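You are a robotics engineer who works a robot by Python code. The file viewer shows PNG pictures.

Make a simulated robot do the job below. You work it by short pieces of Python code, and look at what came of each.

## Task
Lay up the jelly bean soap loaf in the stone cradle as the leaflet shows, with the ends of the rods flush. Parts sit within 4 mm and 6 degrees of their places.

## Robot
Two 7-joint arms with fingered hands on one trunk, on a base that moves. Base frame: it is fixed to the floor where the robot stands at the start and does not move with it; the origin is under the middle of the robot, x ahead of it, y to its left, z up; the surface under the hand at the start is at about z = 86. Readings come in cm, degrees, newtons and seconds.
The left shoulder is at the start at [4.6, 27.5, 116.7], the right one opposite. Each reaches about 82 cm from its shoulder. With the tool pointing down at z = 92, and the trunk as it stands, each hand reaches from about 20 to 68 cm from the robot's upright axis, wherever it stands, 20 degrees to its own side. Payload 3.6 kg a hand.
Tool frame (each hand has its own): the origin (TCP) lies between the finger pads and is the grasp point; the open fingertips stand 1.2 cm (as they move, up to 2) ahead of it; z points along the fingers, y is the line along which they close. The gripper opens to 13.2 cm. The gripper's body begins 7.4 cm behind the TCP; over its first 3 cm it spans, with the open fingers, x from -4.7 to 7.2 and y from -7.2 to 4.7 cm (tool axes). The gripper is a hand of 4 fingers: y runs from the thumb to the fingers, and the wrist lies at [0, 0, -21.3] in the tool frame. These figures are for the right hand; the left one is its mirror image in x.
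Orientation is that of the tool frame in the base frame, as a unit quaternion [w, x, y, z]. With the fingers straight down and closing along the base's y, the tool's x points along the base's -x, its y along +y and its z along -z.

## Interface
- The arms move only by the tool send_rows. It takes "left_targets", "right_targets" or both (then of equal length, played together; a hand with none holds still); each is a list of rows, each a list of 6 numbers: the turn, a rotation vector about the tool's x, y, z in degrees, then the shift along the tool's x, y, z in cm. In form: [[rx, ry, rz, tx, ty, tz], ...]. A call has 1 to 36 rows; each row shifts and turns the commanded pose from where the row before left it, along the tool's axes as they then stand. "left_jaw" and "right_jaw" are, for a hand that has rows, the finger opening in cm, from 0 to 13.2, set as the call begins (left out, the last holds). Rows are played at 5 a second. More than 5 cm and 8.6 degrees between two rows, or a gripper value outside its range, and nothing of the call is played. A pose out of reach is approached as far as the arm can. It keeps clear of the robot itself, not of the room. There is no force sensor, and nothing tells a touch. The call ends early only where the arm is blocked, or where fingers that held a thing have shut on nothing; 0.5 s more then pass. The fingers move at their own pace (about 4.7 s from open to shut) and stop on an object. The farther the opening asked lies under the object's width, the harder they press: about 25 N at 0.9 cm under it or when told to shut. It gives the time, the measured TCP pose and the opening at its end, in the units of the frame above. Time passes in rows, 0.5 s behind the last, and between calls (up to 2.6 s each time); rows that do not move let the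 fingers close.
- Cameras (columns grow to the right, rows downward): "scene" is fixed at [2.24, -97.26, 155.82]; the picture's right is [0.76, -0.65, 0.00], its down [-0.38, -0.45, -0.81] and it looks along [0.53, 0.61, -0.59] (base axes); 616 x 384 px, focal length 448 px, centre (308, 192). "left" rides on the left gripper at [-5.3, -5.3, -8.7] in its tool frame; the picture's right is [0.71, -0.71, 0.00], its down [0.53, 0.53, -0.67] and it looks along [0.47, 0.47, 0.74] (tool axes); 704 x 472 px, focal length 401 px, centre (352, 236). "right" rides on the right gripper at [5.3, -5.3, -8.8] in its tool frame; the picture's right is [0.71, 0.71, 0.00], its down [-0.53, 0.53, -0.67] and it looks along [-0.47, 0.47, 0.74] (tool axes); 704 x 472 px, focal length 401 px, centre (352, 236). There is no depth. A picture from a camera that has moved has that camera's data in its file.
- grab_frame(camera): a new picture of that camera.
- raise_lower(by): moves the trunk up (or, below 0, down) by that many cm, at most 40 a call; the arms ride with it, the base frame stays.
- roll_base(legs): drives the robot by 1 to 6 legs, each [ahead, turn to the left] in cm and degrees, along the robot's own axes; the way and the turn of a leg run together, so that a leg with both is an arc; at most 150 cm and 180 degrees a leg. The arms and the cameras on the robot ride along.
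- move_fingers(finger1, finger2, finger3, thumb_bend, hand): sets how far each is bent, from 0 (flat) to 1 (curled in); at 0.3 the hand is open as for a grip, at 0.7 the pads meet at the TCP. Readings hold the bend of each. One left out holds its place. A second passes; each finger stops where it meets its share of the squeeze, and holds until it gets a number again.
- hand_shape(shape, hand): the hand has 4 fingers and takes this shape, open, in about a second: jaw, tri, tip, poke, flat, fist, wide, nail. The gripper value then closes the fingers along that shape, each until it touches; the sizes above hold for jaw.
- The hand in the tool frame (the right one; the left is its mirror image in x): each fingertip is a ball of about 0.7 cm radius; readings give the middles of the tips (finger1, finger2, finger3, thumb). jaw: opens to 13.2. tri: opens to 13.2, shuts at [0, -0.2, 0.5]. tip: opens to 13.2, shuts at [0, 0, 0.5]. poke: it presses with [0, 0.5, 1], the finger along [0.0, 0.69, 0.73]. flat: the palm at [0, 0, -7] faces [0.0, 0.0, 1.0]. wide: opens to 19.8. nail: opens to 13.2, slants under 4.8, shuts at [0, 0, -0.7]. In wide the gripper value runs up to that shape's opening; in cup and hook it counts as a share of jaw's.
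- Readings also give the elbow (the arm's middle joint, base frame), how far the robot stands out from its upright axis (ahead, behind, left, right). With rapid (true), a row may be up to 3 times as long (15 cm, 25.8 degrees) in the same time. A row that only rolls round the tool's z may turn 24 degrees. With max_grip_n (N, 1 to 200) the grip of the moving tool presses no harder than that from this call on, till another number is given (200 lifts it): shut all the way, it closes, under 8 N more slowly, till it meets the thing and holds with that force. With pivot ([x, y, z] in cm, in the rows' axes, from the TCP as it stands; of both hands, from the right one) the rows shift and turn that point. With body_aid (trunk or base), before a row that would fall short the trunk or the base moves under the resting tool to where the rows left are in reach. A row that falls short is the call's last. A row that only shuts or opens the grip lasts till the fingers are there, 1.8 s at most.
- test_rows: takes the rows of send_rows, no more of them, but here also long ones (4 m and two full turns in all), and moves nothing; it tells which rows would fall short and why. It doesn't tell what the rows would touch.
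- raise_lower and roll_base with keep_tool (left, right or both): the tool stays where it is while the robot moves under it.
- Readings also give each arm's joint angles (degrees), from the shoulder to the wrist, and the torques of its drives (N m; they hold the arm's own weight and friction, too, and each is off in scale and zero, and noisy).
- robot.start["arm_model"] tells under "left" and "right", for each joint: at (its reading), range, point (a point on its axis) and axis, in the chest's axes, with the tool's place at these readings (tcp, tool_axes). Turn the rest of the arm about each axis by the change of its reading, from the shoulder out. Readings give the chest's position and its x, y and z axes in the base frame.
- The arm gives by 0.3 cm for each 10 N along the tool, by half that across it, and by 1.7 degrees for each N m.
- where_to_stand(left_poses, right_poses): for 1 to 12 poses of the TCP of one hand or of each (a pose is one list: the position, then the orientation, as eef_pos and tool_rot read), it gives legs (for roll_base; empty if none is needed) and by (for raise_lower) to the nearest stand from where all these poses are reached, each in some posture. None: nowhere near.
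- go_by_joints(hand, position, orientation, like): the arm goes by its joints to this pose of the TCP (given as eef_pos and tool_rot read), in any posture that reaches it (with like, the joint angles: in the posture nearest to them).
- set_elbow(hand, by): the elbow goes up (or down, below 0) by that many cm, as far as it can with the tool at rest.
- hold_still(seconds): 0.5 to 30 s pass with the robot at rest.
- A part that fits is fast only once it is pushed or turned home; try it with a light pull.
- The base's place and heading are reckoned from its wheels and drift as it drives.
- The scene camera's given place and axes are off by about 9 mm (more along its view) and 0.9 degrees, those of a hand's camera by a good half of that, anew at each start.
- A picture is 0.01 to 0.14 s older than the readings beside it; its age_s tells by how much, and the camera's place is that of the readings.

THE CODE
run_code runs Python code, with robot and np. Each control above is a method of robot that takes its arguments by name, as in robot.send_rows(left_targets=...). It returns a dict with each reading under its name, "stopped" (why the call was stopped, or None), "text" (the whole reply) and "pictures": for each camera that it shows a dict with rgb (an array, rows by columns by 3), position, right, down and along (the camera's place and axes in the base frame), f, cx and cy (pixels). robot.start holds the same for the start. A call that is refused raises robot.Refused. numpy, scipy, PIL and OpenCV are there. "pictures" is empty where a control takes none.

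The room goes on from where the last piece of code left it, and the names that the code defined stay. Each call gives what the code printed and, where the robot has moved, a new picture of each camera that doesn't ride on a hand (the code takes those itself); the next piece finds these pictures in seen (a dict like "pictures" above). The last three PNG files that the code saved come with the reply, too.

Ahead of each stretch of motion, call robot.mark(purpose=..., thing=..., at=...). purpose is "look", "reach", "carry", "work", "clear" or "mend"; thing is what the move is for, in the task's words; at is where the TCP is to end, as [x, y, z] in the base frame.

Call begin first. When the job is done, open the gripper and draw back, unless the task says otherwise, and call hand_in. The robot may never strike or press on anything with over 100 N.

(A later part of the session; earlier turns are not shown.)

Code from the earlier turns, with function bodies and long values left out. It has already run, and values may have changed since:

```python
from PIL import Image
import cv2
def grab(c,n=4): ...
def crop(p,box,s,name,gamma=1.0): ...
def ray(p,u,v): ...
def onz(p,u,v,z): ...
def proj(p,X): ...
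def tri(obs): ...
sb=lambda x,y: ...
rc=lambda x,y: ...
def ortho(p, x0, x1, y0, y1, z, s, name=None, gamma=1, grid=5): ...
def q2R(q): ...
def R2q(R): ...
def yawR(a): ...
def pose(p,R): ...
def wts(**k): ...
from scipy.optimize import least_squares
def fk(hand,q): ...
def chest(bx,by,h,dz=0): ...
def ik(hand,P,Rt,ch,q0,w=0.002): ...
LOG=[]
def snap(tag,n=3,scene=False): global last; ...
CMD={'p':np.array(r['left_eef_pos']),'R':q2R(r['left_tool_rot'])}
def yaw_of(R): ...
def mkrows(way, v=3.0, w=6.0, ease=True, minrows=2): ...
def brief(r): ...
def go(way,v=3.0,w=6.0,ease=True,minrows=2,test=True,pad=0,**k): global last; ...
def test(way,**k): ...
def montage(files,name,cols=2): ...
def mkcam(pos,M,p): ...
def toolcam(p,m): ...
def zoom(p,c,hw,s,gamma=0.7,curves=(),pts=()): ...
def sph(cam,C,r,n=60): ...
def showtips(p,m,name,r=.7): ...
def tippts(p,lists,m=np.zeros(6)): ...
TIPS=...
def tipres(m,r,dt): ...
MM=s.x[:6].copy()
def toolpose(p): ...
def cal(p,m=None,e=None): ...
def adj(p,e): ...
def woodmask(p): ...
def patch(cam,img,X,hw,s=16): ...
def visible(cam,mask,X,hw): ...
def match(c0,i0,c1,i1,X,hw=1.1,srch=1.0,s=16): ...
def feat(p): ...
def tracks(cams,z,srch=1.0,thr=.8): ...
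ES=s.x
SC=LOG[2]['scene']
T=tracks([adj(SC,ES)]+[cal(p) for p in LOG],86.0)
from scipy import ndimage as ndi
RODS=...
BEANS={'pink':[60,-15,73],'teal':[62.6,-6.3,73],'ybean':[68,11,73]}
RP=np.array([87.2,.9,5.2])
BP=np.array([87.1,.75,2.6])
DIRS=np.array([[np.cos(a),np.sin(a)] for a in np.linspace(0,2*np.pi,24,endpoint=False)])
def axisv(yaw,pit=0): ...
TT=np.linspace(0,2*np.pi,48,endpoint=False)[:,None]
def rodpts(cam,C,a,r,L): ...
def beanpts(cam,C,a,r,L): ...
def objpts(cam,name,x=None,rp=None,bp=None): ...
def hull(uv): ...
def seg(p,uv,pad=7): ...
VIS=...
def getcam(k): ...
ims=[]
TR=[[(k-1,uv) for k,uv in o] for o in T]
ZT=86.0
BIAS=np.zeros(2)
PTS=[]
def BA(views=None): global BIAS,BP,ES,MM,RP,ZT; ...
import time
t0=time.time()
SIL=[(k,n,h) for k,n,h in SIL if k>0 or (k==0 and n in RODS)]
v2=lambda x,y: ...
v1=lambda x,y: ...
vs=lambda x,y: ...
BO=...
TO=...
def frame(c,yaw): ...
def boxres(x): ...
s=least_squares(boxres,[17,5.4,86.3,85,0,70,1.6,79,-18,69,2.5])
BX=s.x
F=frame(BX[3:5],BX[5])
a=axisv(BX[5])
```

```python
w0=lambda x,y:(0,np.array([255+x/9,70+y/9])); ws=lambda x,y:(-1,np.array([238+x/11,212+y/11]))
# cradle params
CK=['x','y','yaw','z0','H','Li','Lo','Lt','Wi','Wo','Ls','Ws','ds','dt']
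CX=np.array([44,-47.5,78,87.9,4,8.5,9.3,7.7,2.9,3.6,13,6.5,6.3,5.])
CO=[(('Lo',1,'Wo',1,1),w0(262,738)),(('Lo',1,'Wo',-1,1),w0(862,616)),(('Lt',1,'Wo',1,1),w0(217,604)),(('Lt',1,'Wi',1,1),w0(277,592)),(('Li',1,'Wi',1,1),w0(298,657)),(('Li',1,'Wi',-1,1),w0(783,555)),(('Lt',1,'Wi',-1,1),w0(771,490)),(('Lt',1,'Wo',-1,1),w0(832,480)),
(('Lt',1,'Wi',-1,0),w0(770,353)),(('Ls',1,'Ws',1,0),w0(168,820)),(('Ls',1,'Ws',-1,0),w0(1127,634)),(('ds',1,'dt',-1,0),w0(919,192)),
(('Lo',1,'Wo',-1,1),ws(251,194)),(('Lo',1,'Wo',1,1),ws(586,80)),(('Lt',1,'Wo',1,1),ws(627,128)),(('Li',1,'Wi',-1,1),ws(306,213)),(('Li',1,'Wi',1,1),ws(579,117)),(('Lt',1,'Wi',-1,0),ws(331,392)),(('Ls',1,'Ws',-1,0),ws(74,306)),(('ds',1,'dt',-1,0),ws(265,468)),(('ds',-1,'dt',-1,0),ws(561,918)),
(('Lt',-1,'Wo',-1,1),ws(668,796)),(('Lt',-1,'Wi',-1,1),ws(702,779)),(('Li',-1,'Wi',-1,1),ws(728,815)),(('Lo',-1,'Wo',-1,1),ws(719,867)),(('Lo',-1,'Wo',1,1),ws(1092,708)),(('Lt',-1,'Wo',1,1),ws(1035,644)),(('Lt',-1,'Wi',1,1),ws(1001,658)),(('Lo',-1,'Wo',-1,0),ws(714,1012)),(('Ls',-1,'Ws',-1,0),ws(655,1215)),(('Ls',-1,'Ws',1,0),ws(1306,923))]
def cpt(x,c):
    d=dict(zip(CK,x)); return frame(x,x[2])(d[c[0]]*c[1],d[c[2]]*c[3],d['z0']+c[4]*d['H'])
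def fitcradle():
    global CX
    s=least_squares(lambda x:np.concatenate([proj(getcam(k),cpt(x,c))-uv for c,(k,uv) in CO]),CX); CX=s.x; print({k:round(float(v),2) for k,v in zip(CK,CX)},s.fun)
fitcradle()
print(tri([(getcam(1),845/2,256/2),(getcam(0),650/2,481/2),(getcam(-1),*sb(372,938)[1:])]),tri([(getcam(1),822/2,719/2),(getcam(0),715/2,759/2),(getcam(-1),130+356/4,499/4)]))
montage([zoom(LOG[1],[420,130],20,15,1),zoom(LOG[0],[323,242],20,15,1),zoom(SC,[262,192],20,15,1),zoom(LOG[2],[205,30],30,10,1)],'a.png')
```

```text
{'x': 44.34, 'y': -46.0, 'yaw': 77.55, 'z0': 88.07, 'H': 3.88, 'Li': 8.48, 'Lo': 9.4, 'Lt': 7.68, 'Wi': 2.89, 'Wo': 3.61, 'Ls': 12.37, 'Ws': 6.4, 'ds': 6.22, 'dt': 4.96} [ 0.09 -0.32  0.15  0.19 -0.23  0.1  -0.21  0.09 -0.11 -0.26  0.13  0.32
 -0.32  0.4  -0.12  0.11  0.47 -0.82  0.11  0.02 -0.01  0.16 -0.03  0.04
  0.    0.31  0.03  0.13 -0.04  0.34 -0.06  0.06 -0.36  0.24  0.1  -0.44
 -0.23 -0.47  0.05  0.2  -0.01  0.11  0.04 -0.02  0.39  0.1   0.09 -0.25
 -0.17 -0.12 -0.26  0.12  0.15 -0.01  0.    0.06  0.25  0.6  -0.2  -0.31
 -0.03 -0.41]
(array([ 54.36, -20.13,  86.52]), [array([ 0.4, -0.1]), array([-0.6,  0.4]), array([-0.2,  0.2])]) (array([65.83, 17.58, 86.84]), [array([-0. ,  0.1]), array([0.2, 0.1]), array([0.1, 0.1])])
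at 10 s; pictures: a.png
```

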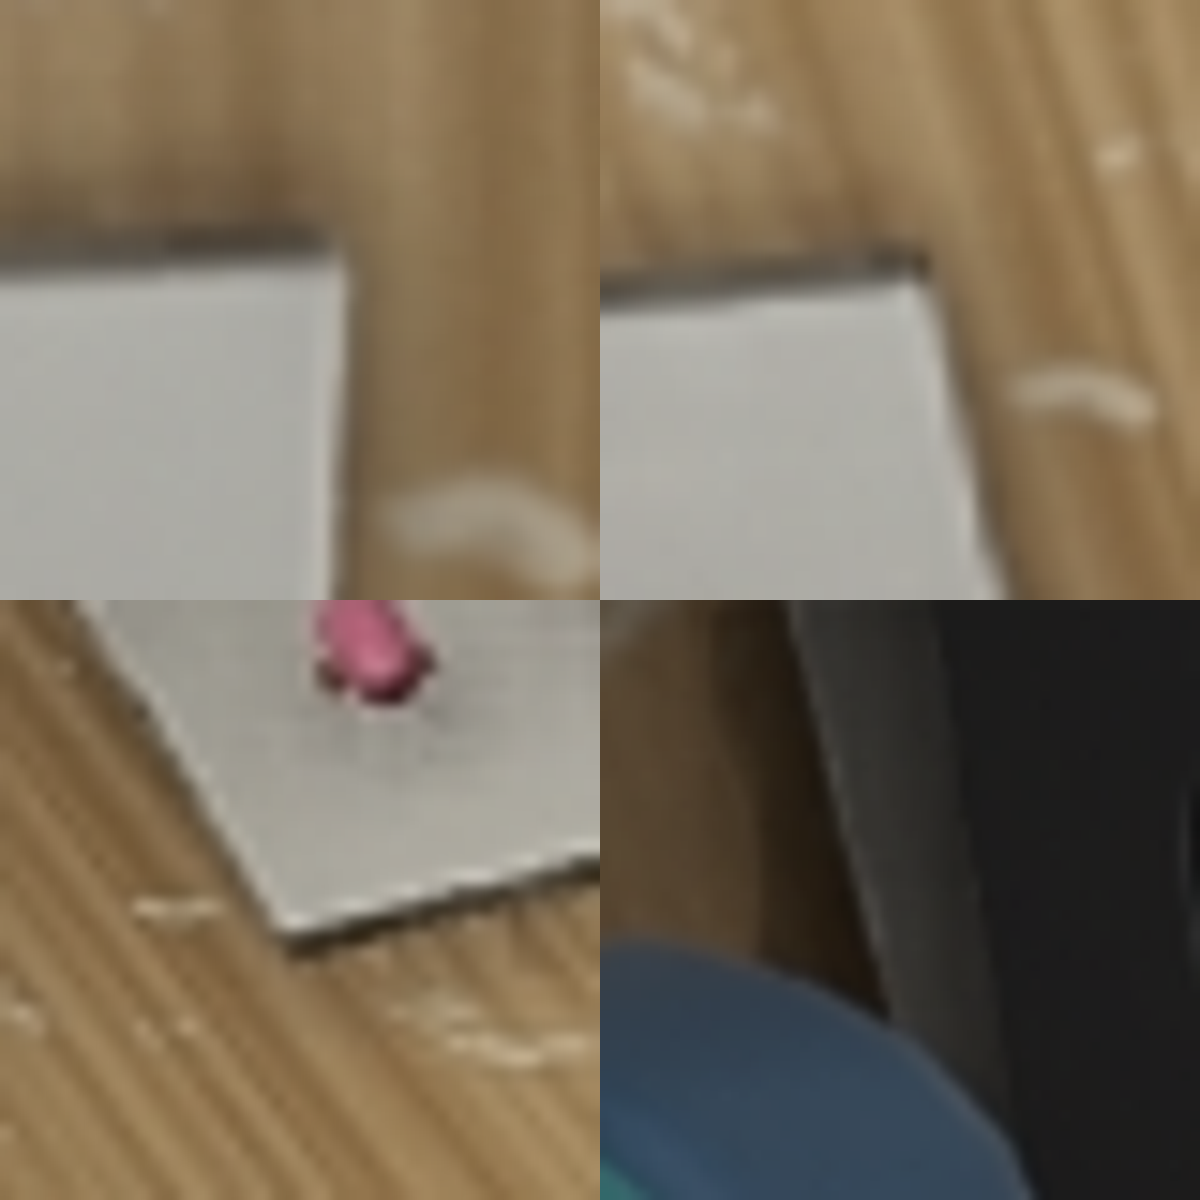

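```python
F=frame(BX[3:5],BX[5]); G=F(1.25,0,93.0); print(G)
go([(G,yawR(BX[5]-135))],v=3.0,left_jaw=10.5,max_grip_n=12)
p=snap('overslab'); print(toolpose(p)[0]); crop(p,(0,0,704,472),2,'a.png',0.5); crop(p['scene'],(230,40,380,200),6,'b.png',0.7)
```

```text
[85.09  1.2  93.  ]
8 rows t 12.0 stop None pos [85.01, 1.11, 93.1] err [-0.08 -0.09  0.1 ] roterr [ 0.06  0.1  -0.  ] yaw -64.4 w 10.66 
  bend [0.38, 0.38, 0.38, 0.37] tips [[-6.01, 0.0, 0.52], [-0.01, 5.95, 0.53], [5.99, -0.07, 0.46], [-0.05, -5.92, 0.52]] 
  q [81.6, 123.9, -111.8, 85.6, -66.6, 66.8, -115.1] tq [1.86, 1.58, 6.15, -0.68, -0.12, -0.01, 0.15] elbow [62.57, 16.07, 125.08] chest [9.66, -5.4, 114.13]
[85.06  0.99 93.21]
at 12 s; pictures: scene, a.png, b.png
```

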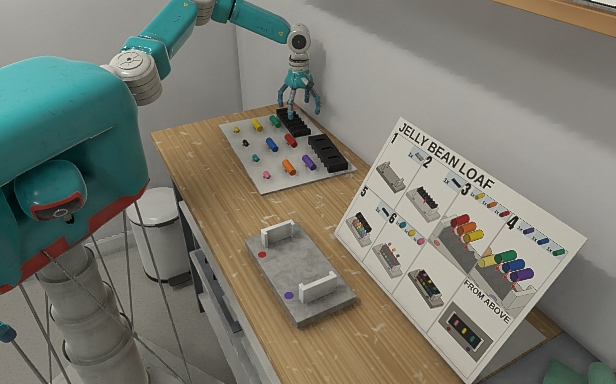

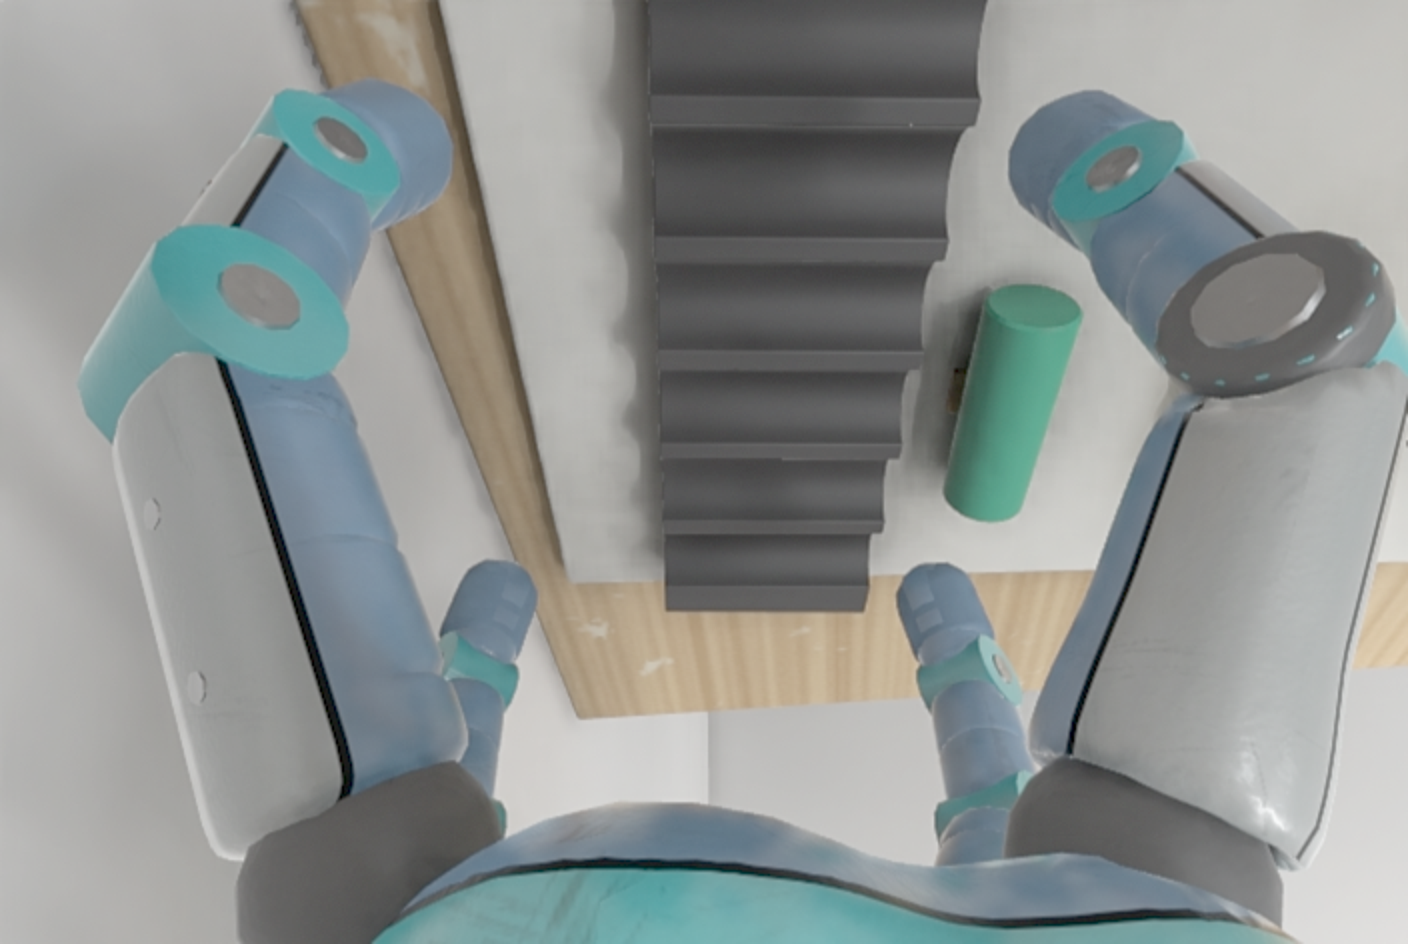

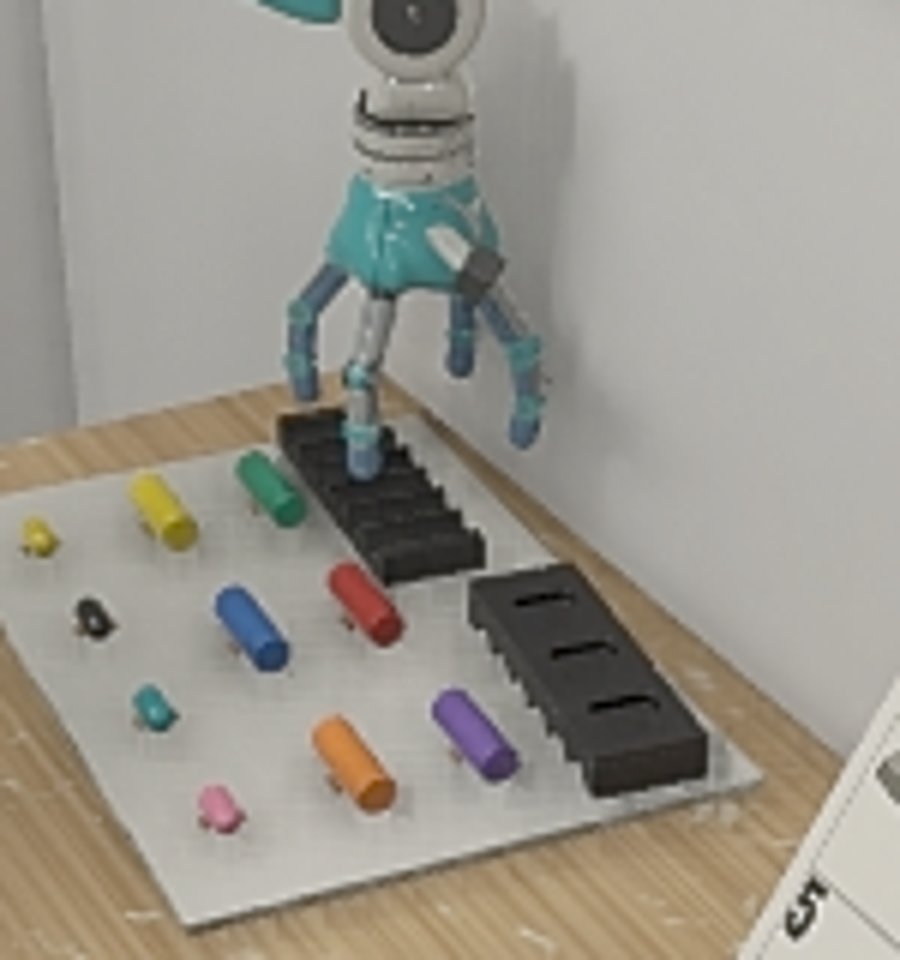

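```python
p=LOG[3]
d=np.abs(p['scene']['rgb'].astype(int)-SC['rgb']).astype(np.uint8)
montage([zoom(SC,[290,150],[75,55],4.5),zoom(p['scene'],[290,150],[75,55],4.5),np.clip(d.astype(int)*4,0,255).astype(np.uint8)],'b.png')
def slabcurves(cam,c,yaw,z0,H,L=16.7,W=5.5,ridges=True):
    F=frame(c,yaw); cs=[[F(s*L/2,t*W/2,z0+H) for s,t in [(-1,-1),(1,-1),(1,1),(-1,1)]]]
    if ridges: cs+=[[F(k*2.5+s*.25,t*W/2,z0+H) for s,t in [(-1,-1),(1,-1),(1,1),(-1,1)]] for k in range(-2,3)]
    return [proj(cam,np.array(x)) for x in cs]
c=cal(p)
obs=[((8.35,1),(666,611)),((8.35,-1),(864,612)),((5.25,1),(664,534)),((5.25,-1),(882,533)),((2.75,-1),(899,458)),((2.75,1),(661,458)),((.25,-1),(919,369)),((.25,1),(658,369)),((-2.25,-1),(945,261)),((-2.25,1),(654,261)),((-4.75,-1),(976,126)),((-4.75,1),(650,126))]
s=least_squares(lambda x:np.concatenate([proj(c,frame(x,x[2])(a,b*2.75,BX[2]+BX[6]))-np.array(uv)/2 for (a,b),uv in obs]),BX[3:6]); print(s.x,s.fun); SL=s.x
Image.fromarray(zoom(p,[400,170],[200,170],3.3,.5,curves=slabcurves(c,SL,SL[2],BX[2],BX[6])+[hull(objpts(c,'green'))])).save('a.png')
q=robot.grab_frame(camera='left')['pictures']['left']; print(np.abs(q['rgb'].astype(int)-p['rgb']).mean())
```

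```text
[84.11  2.98 70.59] [ 0.89 -0.63 -0.01 -0.82  0.64 -0.82 -0.38  0.11 -0.55  0.34  0.92 -0.23
 -0.6   0.34  0.97 -0.4  -1.52  0.3   1.2  -0.7  -2.03  0.75  1.01 -0.61]
2.5036414194915255
at 12 s; pictures: b.png, a.png
```

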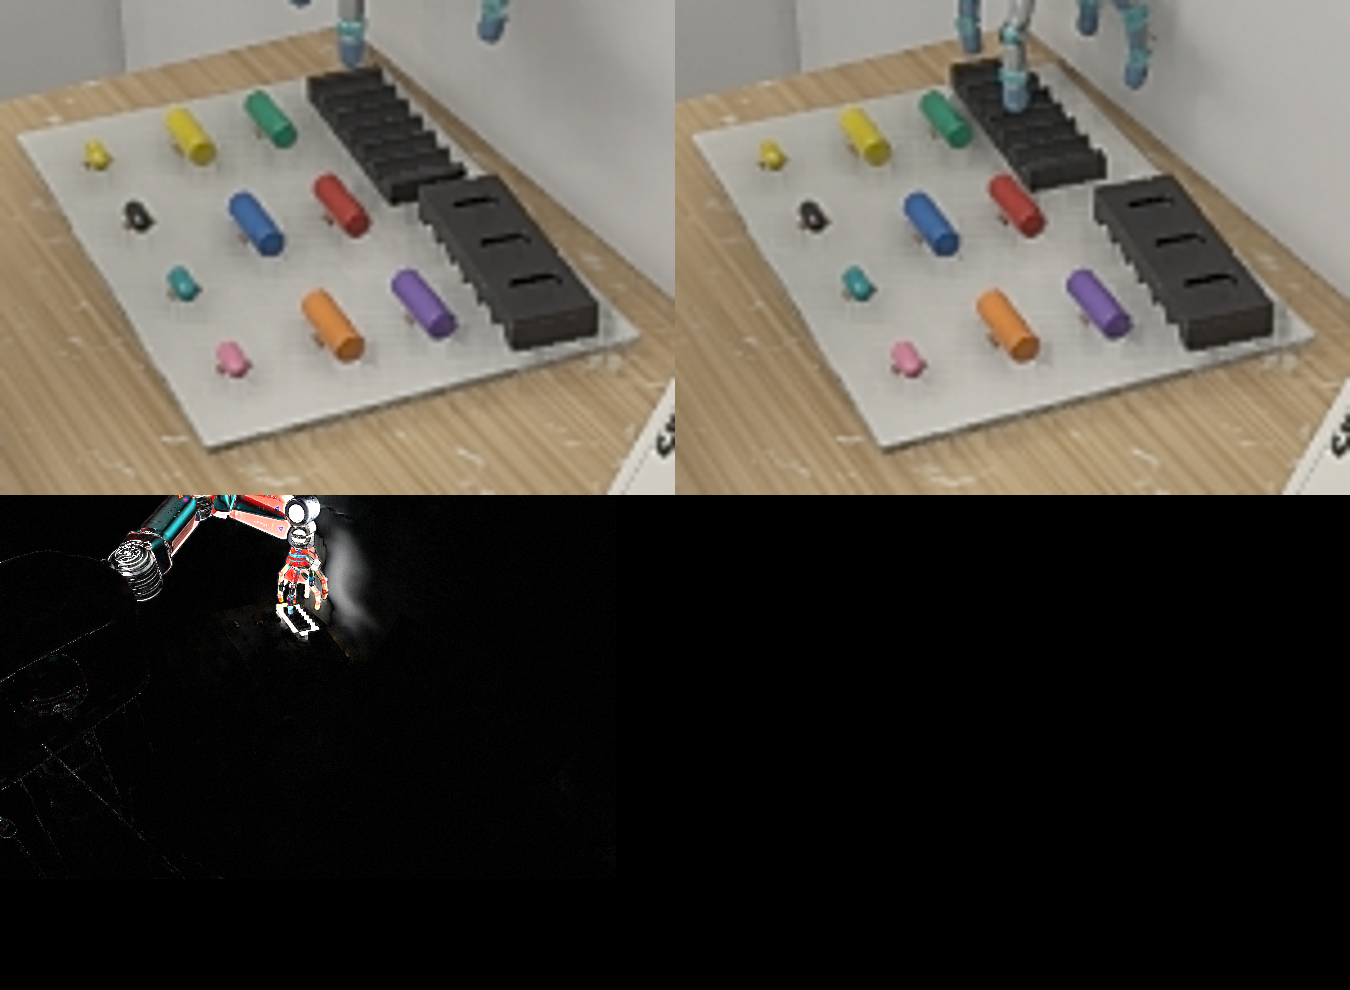

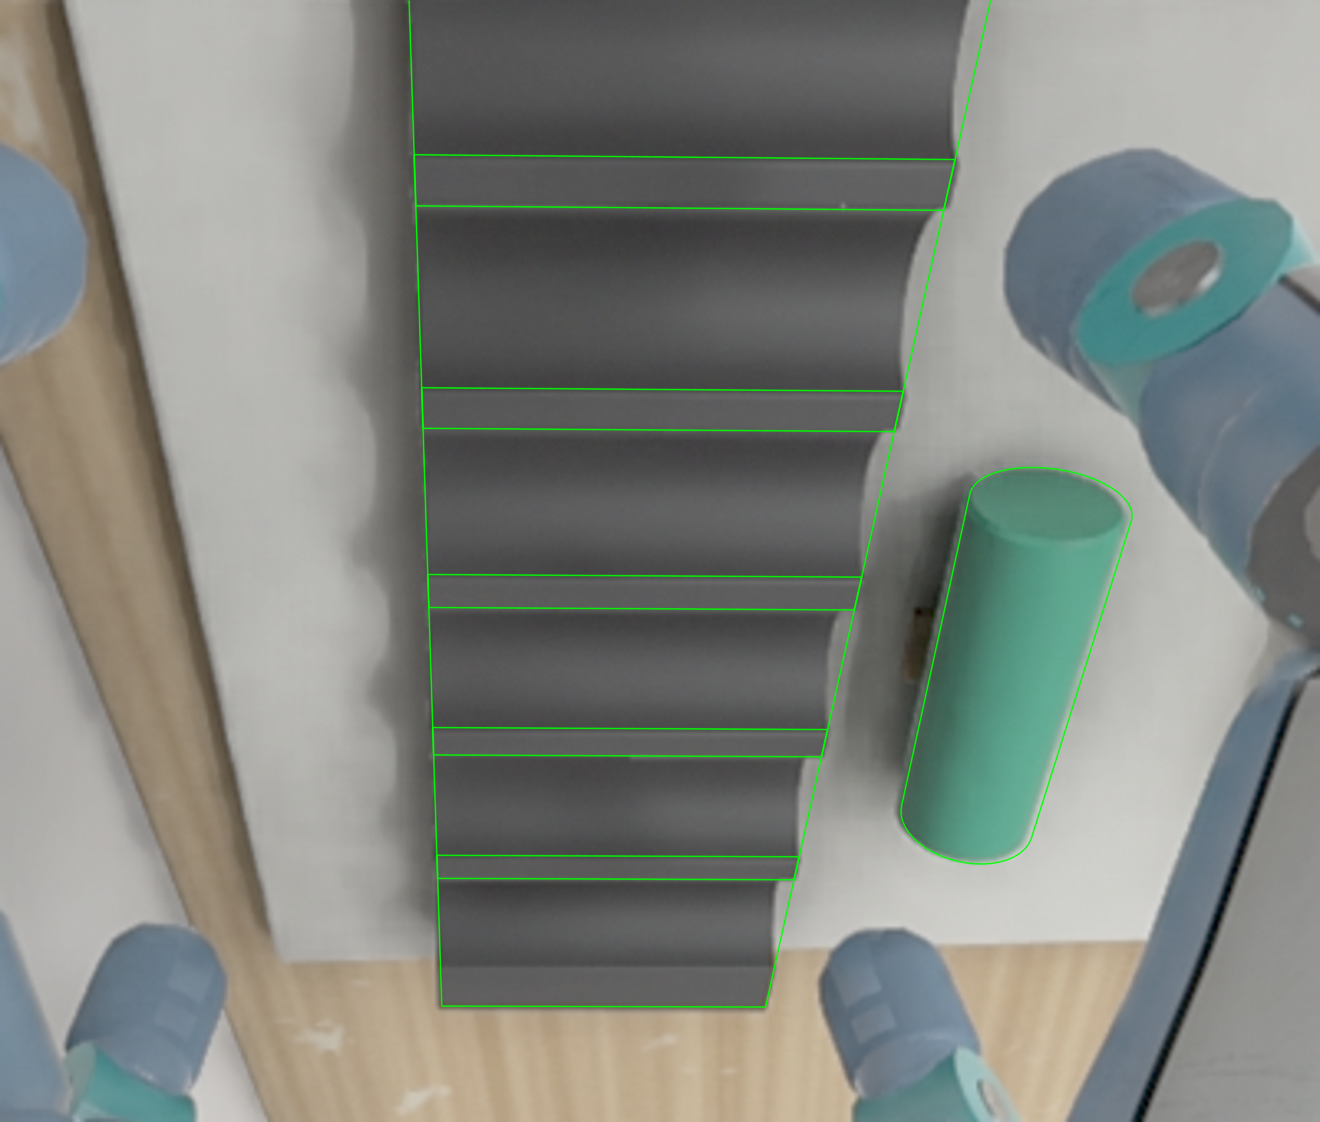

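```python
F=frame(SL,SL[2]); G=F(1.5,0,88.15)+[0.03,0.1,0]; Rg=yawR(SL[2]-135)
robot.mark(purpose="reach",thing="grooved bottom slab of the soap loaf",at=G.tolist())
go([(G+[0,0,2.6],Rg),(G,Rg)],v=1.0)
p=snap('atslab'); print(toolpose(p)[0]); c=cal(p)
Image.fromarray(zoom(p,[352,236],[352,236],2,.5,curves=slabcurves(c,SL,SL[2],BX[2],BX[6])+[hull(objpts(c,'green'))])).save('a.png'); crop(p['scene'],(230,60,380,180),7,'b.png',0.7)
```

```text
9 rows t 14.1 stop None pos [84.67, 4.45, 88.28] err [ 0.03 -0.04  0.13] roterr [0.06 0.1  0.14] yaw -64.3 w 10.66 
  bend [0.38, 0.38, 0.38, 0.37] tips [[-6.01, 0.0, 0.52], [-0.01, 5.95, 0.53], [5.99, -0.07, 0.46], [-0.05, -5.92, 0.52]] 
  q [78.7, 123.0, -120.9, 85.3, -61.8, 56.2, -120.8] tq [1.41, 1.33, 5.14, -0.66, -0.09, -0.16, 0.11] elbow [62.92, 16.02, 124.89] chest [9.67, -5.41, 114.14]
[84.64  4.29 88.31]
at 14 s; pictures: scene, a.png, b.png
```

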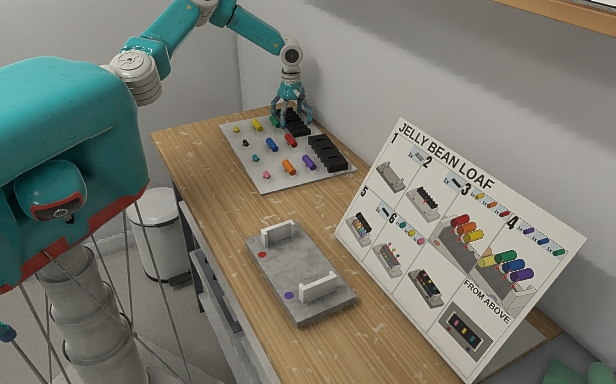

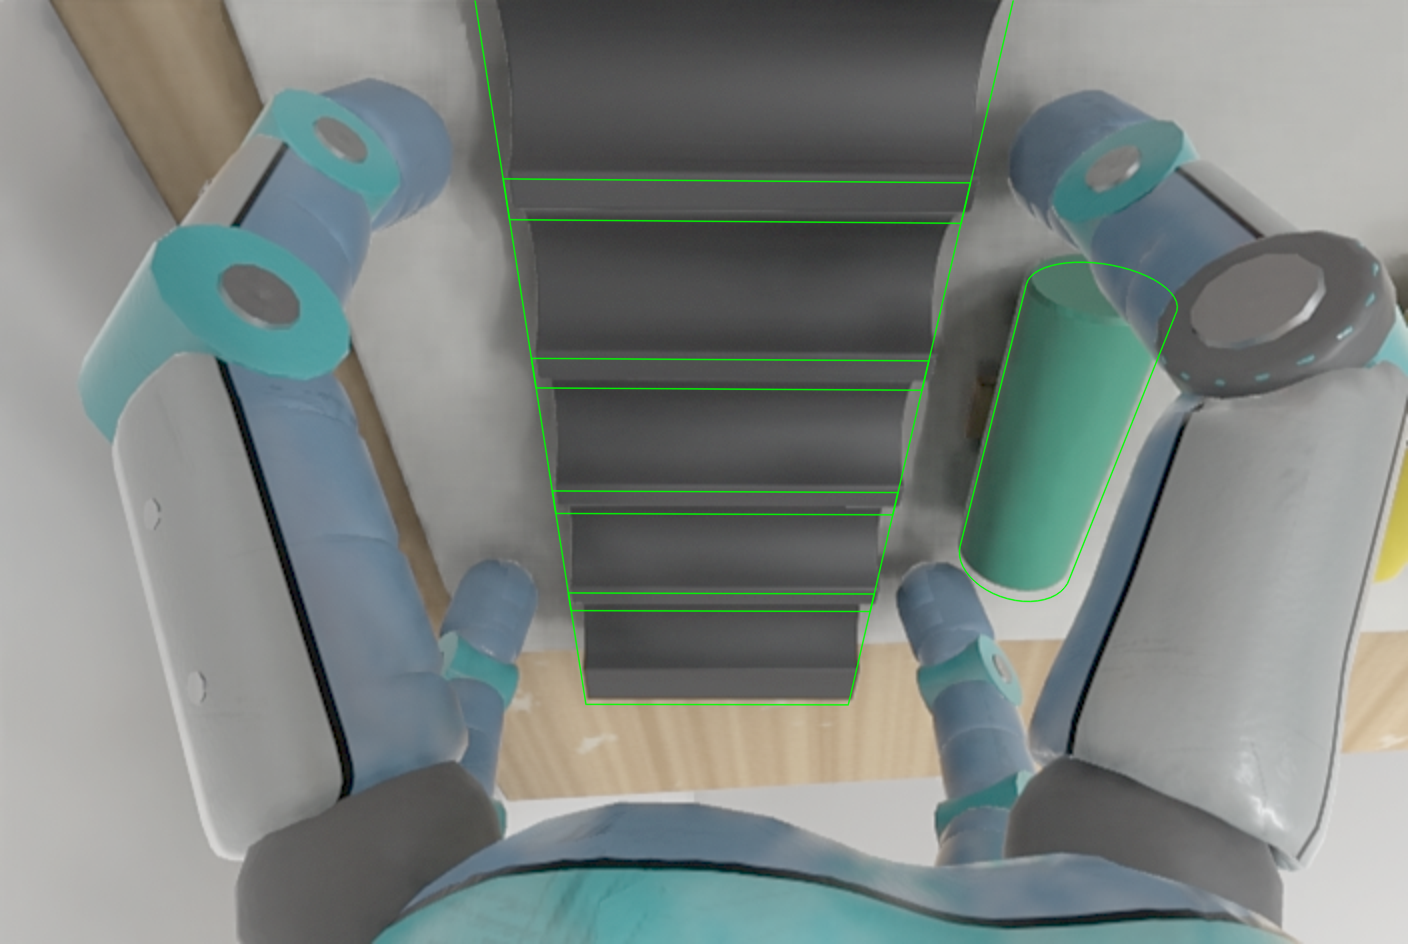

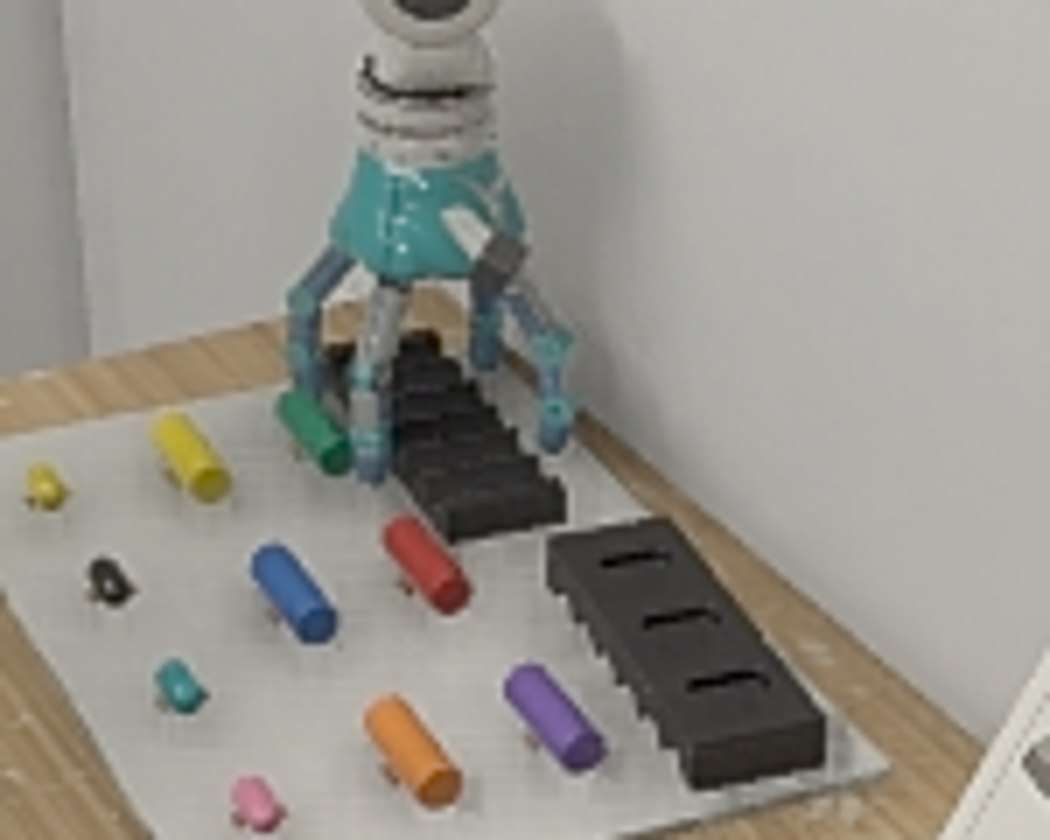

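```python
import inspect
def edgefit(p,cam,segs,srch=6,gam=.5):
    # segs: list of (A,B,sign) 3D; returns measured edge points (uv) for each
    g=(255*(p['rgb'].astype(np.float32).mean(2)/255)**gam).astype(np.float32); out=[]
    for A,B,sg in segs:
        a,b=proj(cam,A),proj(cam,B); t=(b-a); L=np.linalg.norm(t); t/=L; n=np.array([-t[1],t[0]])
        o=np.arange(-srch,srch+.01,.25); ss=np.linspace(0,L,max(5,int(L)))
        U=(a+ss[:,None,None]*t+o[None,:,None]*n-.5).astype(np.float32)
        pr=cv2.remap(g,U[...,0],U[...,1],cv2.INTER_CUBIC).mean(0); d=ndi.gaussian_filter1d(pr,2,order=1,mode='nearest'); d=np.abs(d) if sg==0 else d*sg
        i=int(np.clip(d.argmax(),1,len(d)-2)); off=o[i]+.25*np.clip((d[i-1]-d[i+1])/(2*(d[i-1]-2*d[i]+d[i+1])),-1,1)
        out.append(((a+b)/2+n*off,float(d[i]*4)))
    return out
def lineres(cam,A,B,uv):
    a,b=proj(cam,A),proj(cam,B); t=(b-a)/np.linalg.norm(b-a); return (uv-a)@[-t[1],t[0]]
def slabsegs(ks,W=5.5,L=16.7,rw=.25):
    S=[]
    for k in ks:
        for t0,t1 in [(-2.3,-.8),(.8,2.3)]: S+=[((k*2.5-rw,t0),(k*2.5-rw,t1)),((k*2.5+rw,t0),(k*2.5+rw,t1))]
        for t in [-1,1]: S+=[((k*2.5-.2,t*W/2),(k*2.5+.15,t*W/2))]
    for t0,t1 in [(-2.3,-.8),(.8,2.3)]: S+=[((L/2,t0),(L/2,t1))]
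    for t in [-1,1]: S+=[((7.4,t*W/2),(8.2,t*W/2))]
    return S
LOG[4]['e']=np.array([.03,.14,0,0,0,0]); zt=BX[2]+BX[6]
ED={}
for k,ks in [(3,range(-2,3)),(4,range(-1,3))]:
    F=frame(SL,SL[2]); c=cal(LOG[k]); ED[k]=(ks,edgefit(LOG[k],c,[(F(*a,zt),F(*b,zt),0) for a,b in slabsegs(ks)],3))
    def f(x):
        F=frame(x,x[2]); return [lineres(c,F(*a,x[3]),F(*b,x[3]),uv) for (a,b),(uv,_) in zip(slabsegs(ks,x[4],x[5],x[6]),ED[k][1])]
    s=least_squares(f,np.r_[SL,zt,5.5,16.7,.25],loss='soft_l1',f_scale=.4); print(k,s.x,np.std(s.fun),'TCP above ridge',toolpose(LOG[k])[0][2]-s.x[3])
```

```text
3 [84.12  3.   70.44 88.44  5.56 16.75  0.25] 0.38459380880330496 TCP above ridge 4.771961468242779
4 [84.07  3.09 70.69 88.29  5.57 16.79  0.25] 0.2817063613396754 TCP above ridge 0.018371249640864562
at 14 s; pictures: none, as the robot has not moved
```

```python
go([(CMD['p']+[0,0,-.15],CMD['R'])],minrows=1,ease=False,pad=6,left_jaw=0,max_grip_n=12)
p=snap('gripslab'); print(toolpose(p)[0]); c=cal(p)
Image.fromarray(zoom(p,[352,236],[352,236],2,.5,curves=slabcurves(c,SL,SL[2],BX[2],BX[6])+[hull(objpts(c,'green'))])).save('a.png')
```

```text
7 rows t 15.9 stop None pos [84.64, 4.4, 88.09] err [ 0.   -0.09  0.09] roterr [0.03 0.25 0.14] yaw -64.3 w 7.81 
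  bend [0.48, 0.47, 0.46, 0.46] tips [[-4.35, -0.02, 0.52], [0.05, 4.38, 0.56], [4.6, 0.04, 0.54], [0.04, -4.76, 0.53]] 
  q [78.7, 122.6, -121.3, 85.1, -61.5, 55.8, -120.8] tq [2.24, 1.25, 4.97, -1.02, 0.0, -0.08, 0.04] elbow [62.74, 15.72, 124.32] chest [9.66, -5.41, 114.14]
[84.69  4.31 88.06]
at 16 s; pictures: scene, a.png
```

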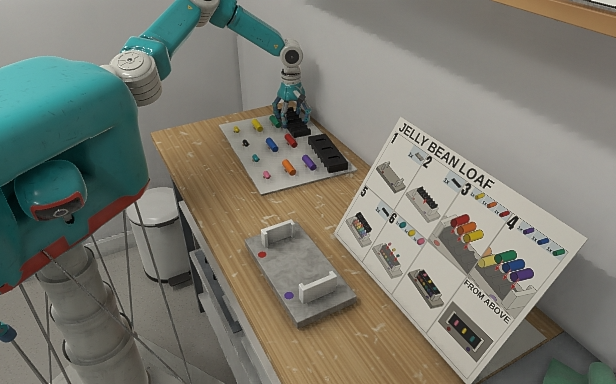

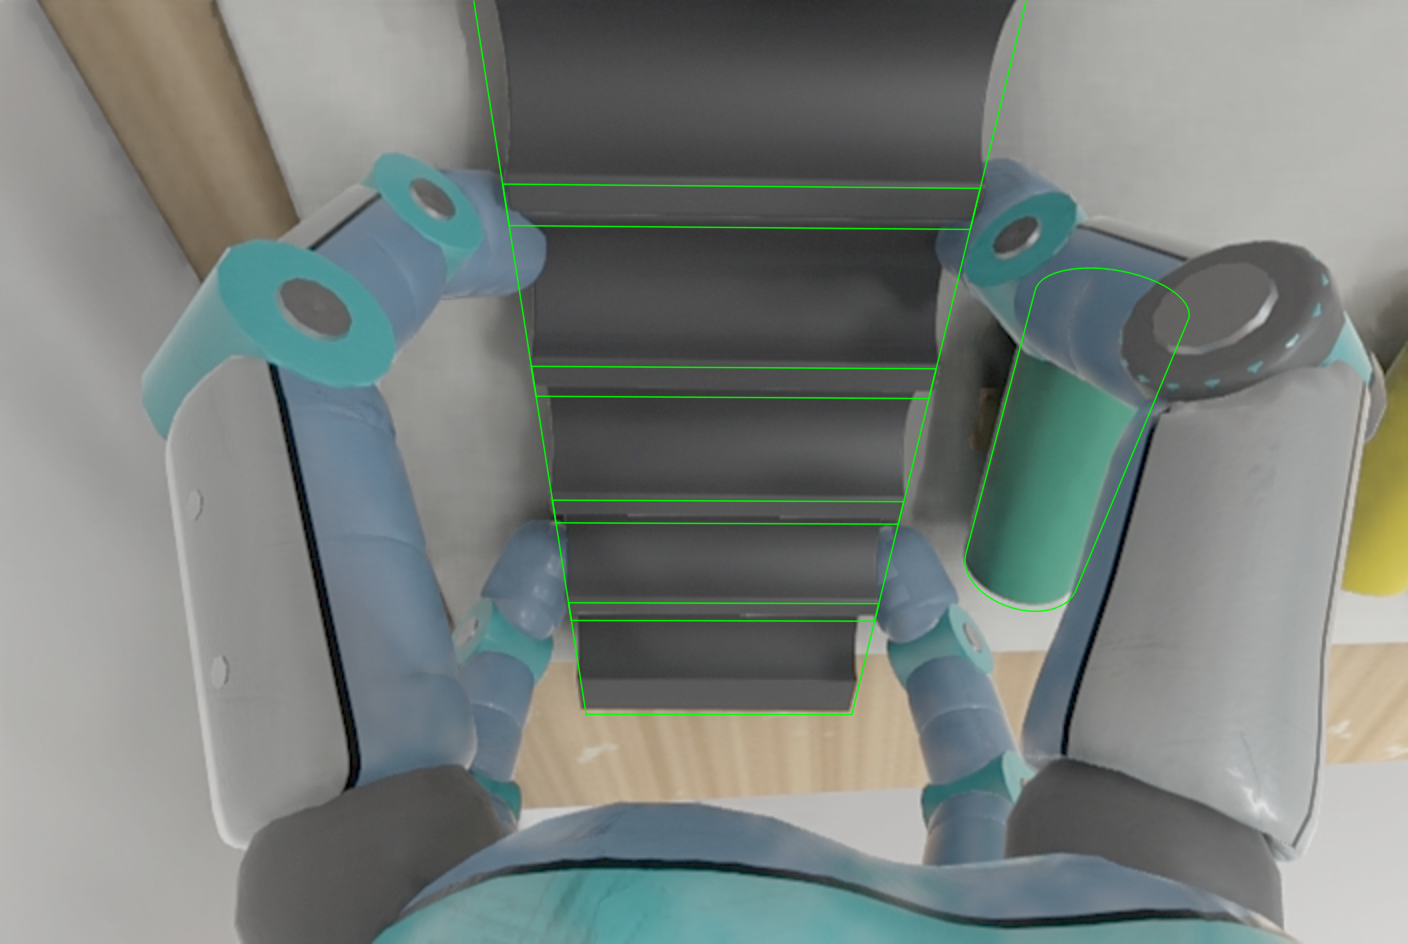

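```python
CF=frame(CX,CX[2])
robot.mark(purpose="carry",thing="grooved bottom slab of the soap loaf",at=CF(1.4,0,89.5).tolist())
go([(CMD['p']+[0,0,5],CMD['R'])],v=1.0)
p=snap('liftslab'); print(toolpose(p)[0]); c=cal(p)
montage([zoom(LOG[5],[360,200],[200,200],1.7,.5),zoom(p,[360,200],[200,200],1.7,.5)],'a.png'); crop(p['scene'],(230,60,380,180),7,'b.png',0.7)
```

```text
8 rows t 18.0 stop None pos [84.65, 4.57, 93.06] err [0.01 0.08 0.06] roterr [0.06 0.1  0.14] yaw -64.3 w 7.8 
  bend [0.48, 0.47, 0.46, 0.46] tips [[-4.35, -0.02, 0.52], [0.05, 4.38, 0.56], [4.6, 0.04, 0.54], [0.04, -4.76, 0.53]] 
  q [80.8, 127.8, -112.7, 86.5, -66.3, 66.3, -118.6] tq [1.3, 0.98, 6.63, -0.9, 0.01, 0.03, 0.03] elbow [61.48, 17.8, 124.87] chest [9.67, -5.4, 114.08]
[84.59  4.4  93.1 ]
at 18 s; pictures: scene, a.png, b.png
```

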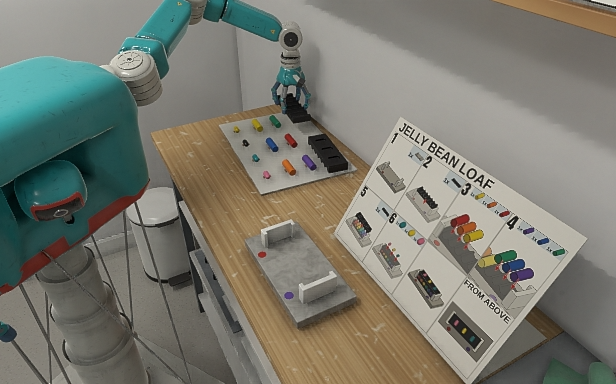

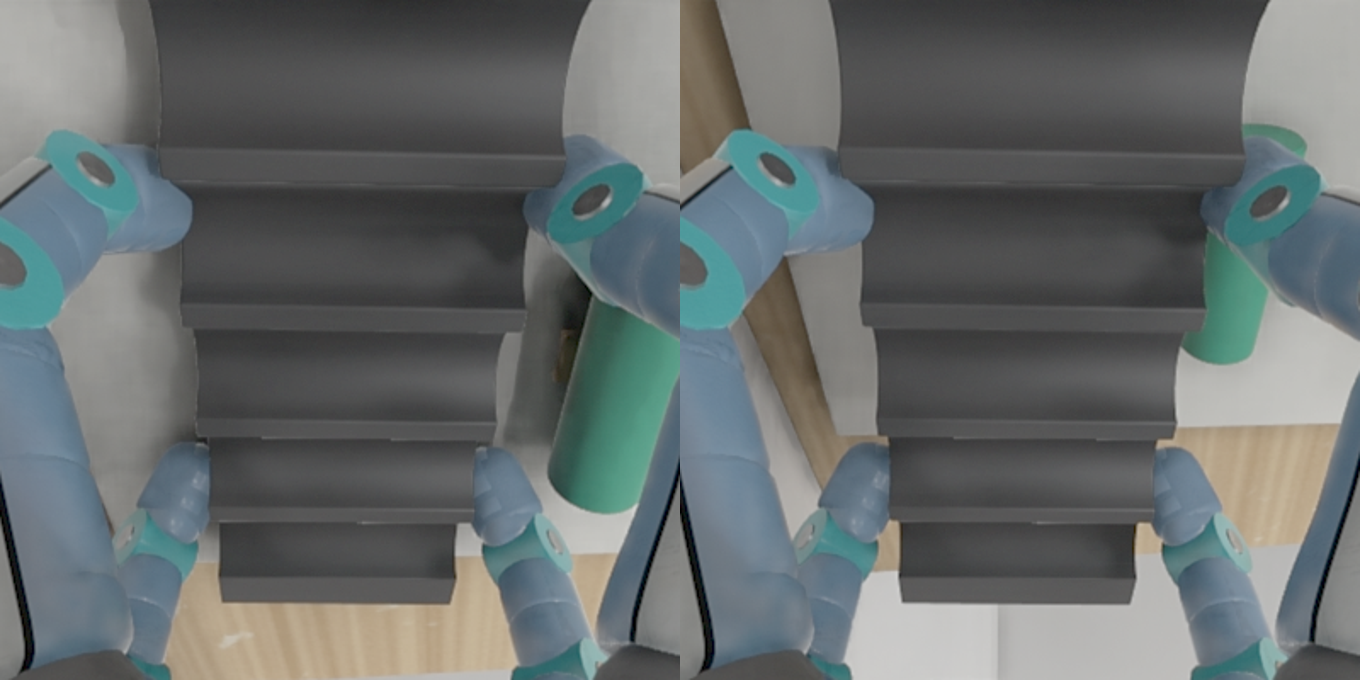

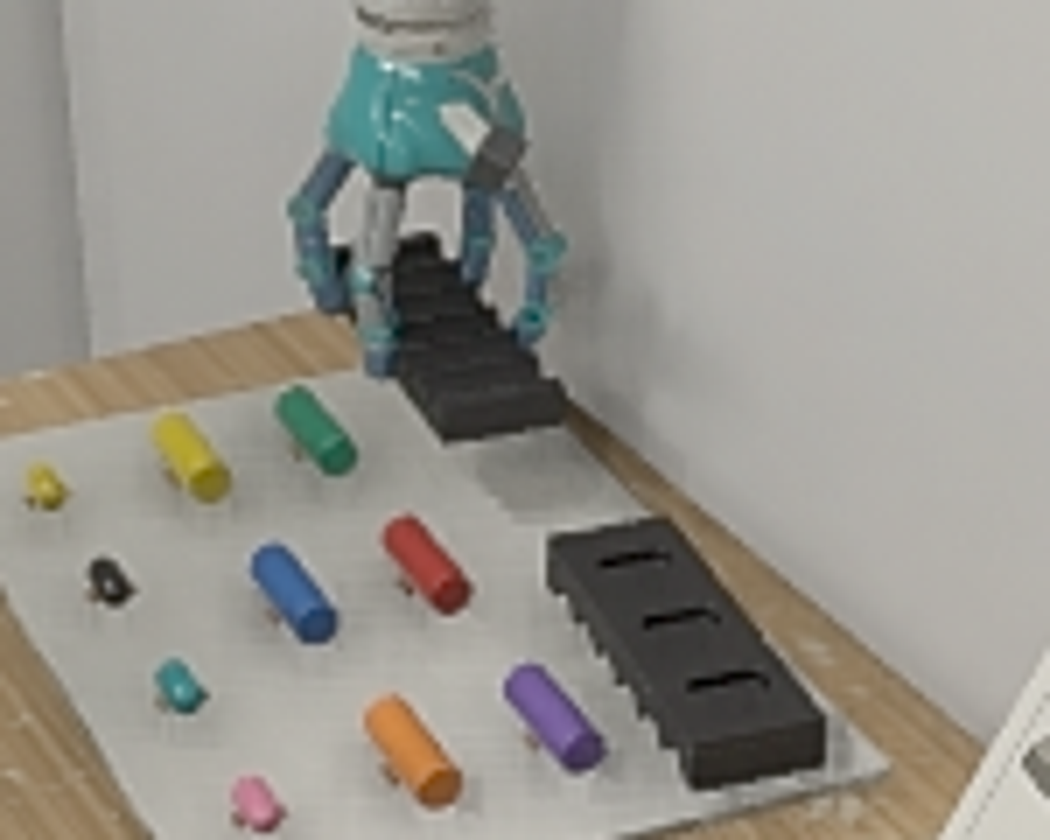

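```python
Rc=yawR(CX[2]-135)
go([([76,-6,97.5],yawR(-63)),([58,-29,98.5],yawR(-59)),(CF(3.5,5.0,97.0),Rc)],v=3.2)
p=snap('nearcradle'); print(toolpose(p)[0]); c=cal(p)
def cradlecurves(cam,ends=(1,-1)):
    cs=[]
    for e in ends:
        X=np.array([cpt(CX,(a,e,b,t,1)) for a,b,t in [('Lo','Wo',1),('Lt','Wo',1),('Lt','Wi',1),('Li','Wi',1),('Li','Wi',-1),('Lt','Wi',-1),('Lt','Wo',-1),('Lo','Wo',-1)]])
        if ((X-cam['position'])@cam['along']).min()>2: cs.append(proj(cam,X))
        X=cpt(CX,('ds',e,'dt',-1,0))+.9*np.c_[np.cos(TT),np.sin(TT),0*TT]; cs.append(proj(cam,X))
    return cs
Image.fromarray(zoom(p,[352,236],[352,236],2,.8,curves=cradlecurves(c))).save('a.png'); crop(p['scene'],(220,130,400,335),5,'b.png',0.7)
```

```text
21 rows t 22.7 stop None pos [50.05, -43.84, 97.23] err [ 0.07 -0.18  0.23] roterr [ 0.06  0.1  -0.3 ] yaw -57.7 w 7.76 
  bend [0.48, 0.47, 0.46, 0.46] tips [[-4.35, -0.02, 0.52], [0.08, 4.46, 0.58], [4.6, 0.04, 0.54], [0.04, -4.76, 0.53]] 
  q [92.8, 58.9, -85.7, 91.8, -78.1, 81.7, -27.3] tq [20.4, 2.59, 7.94, -0.24, -0.18, -0.3, 0.17] elbow [61.94, -17.51, 122.17] chest [9.68, -5.46, 114.12]
[ 50.03 -43.82  97.2 ]
at 23 s; pictures: scene, a.png, b.png
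```

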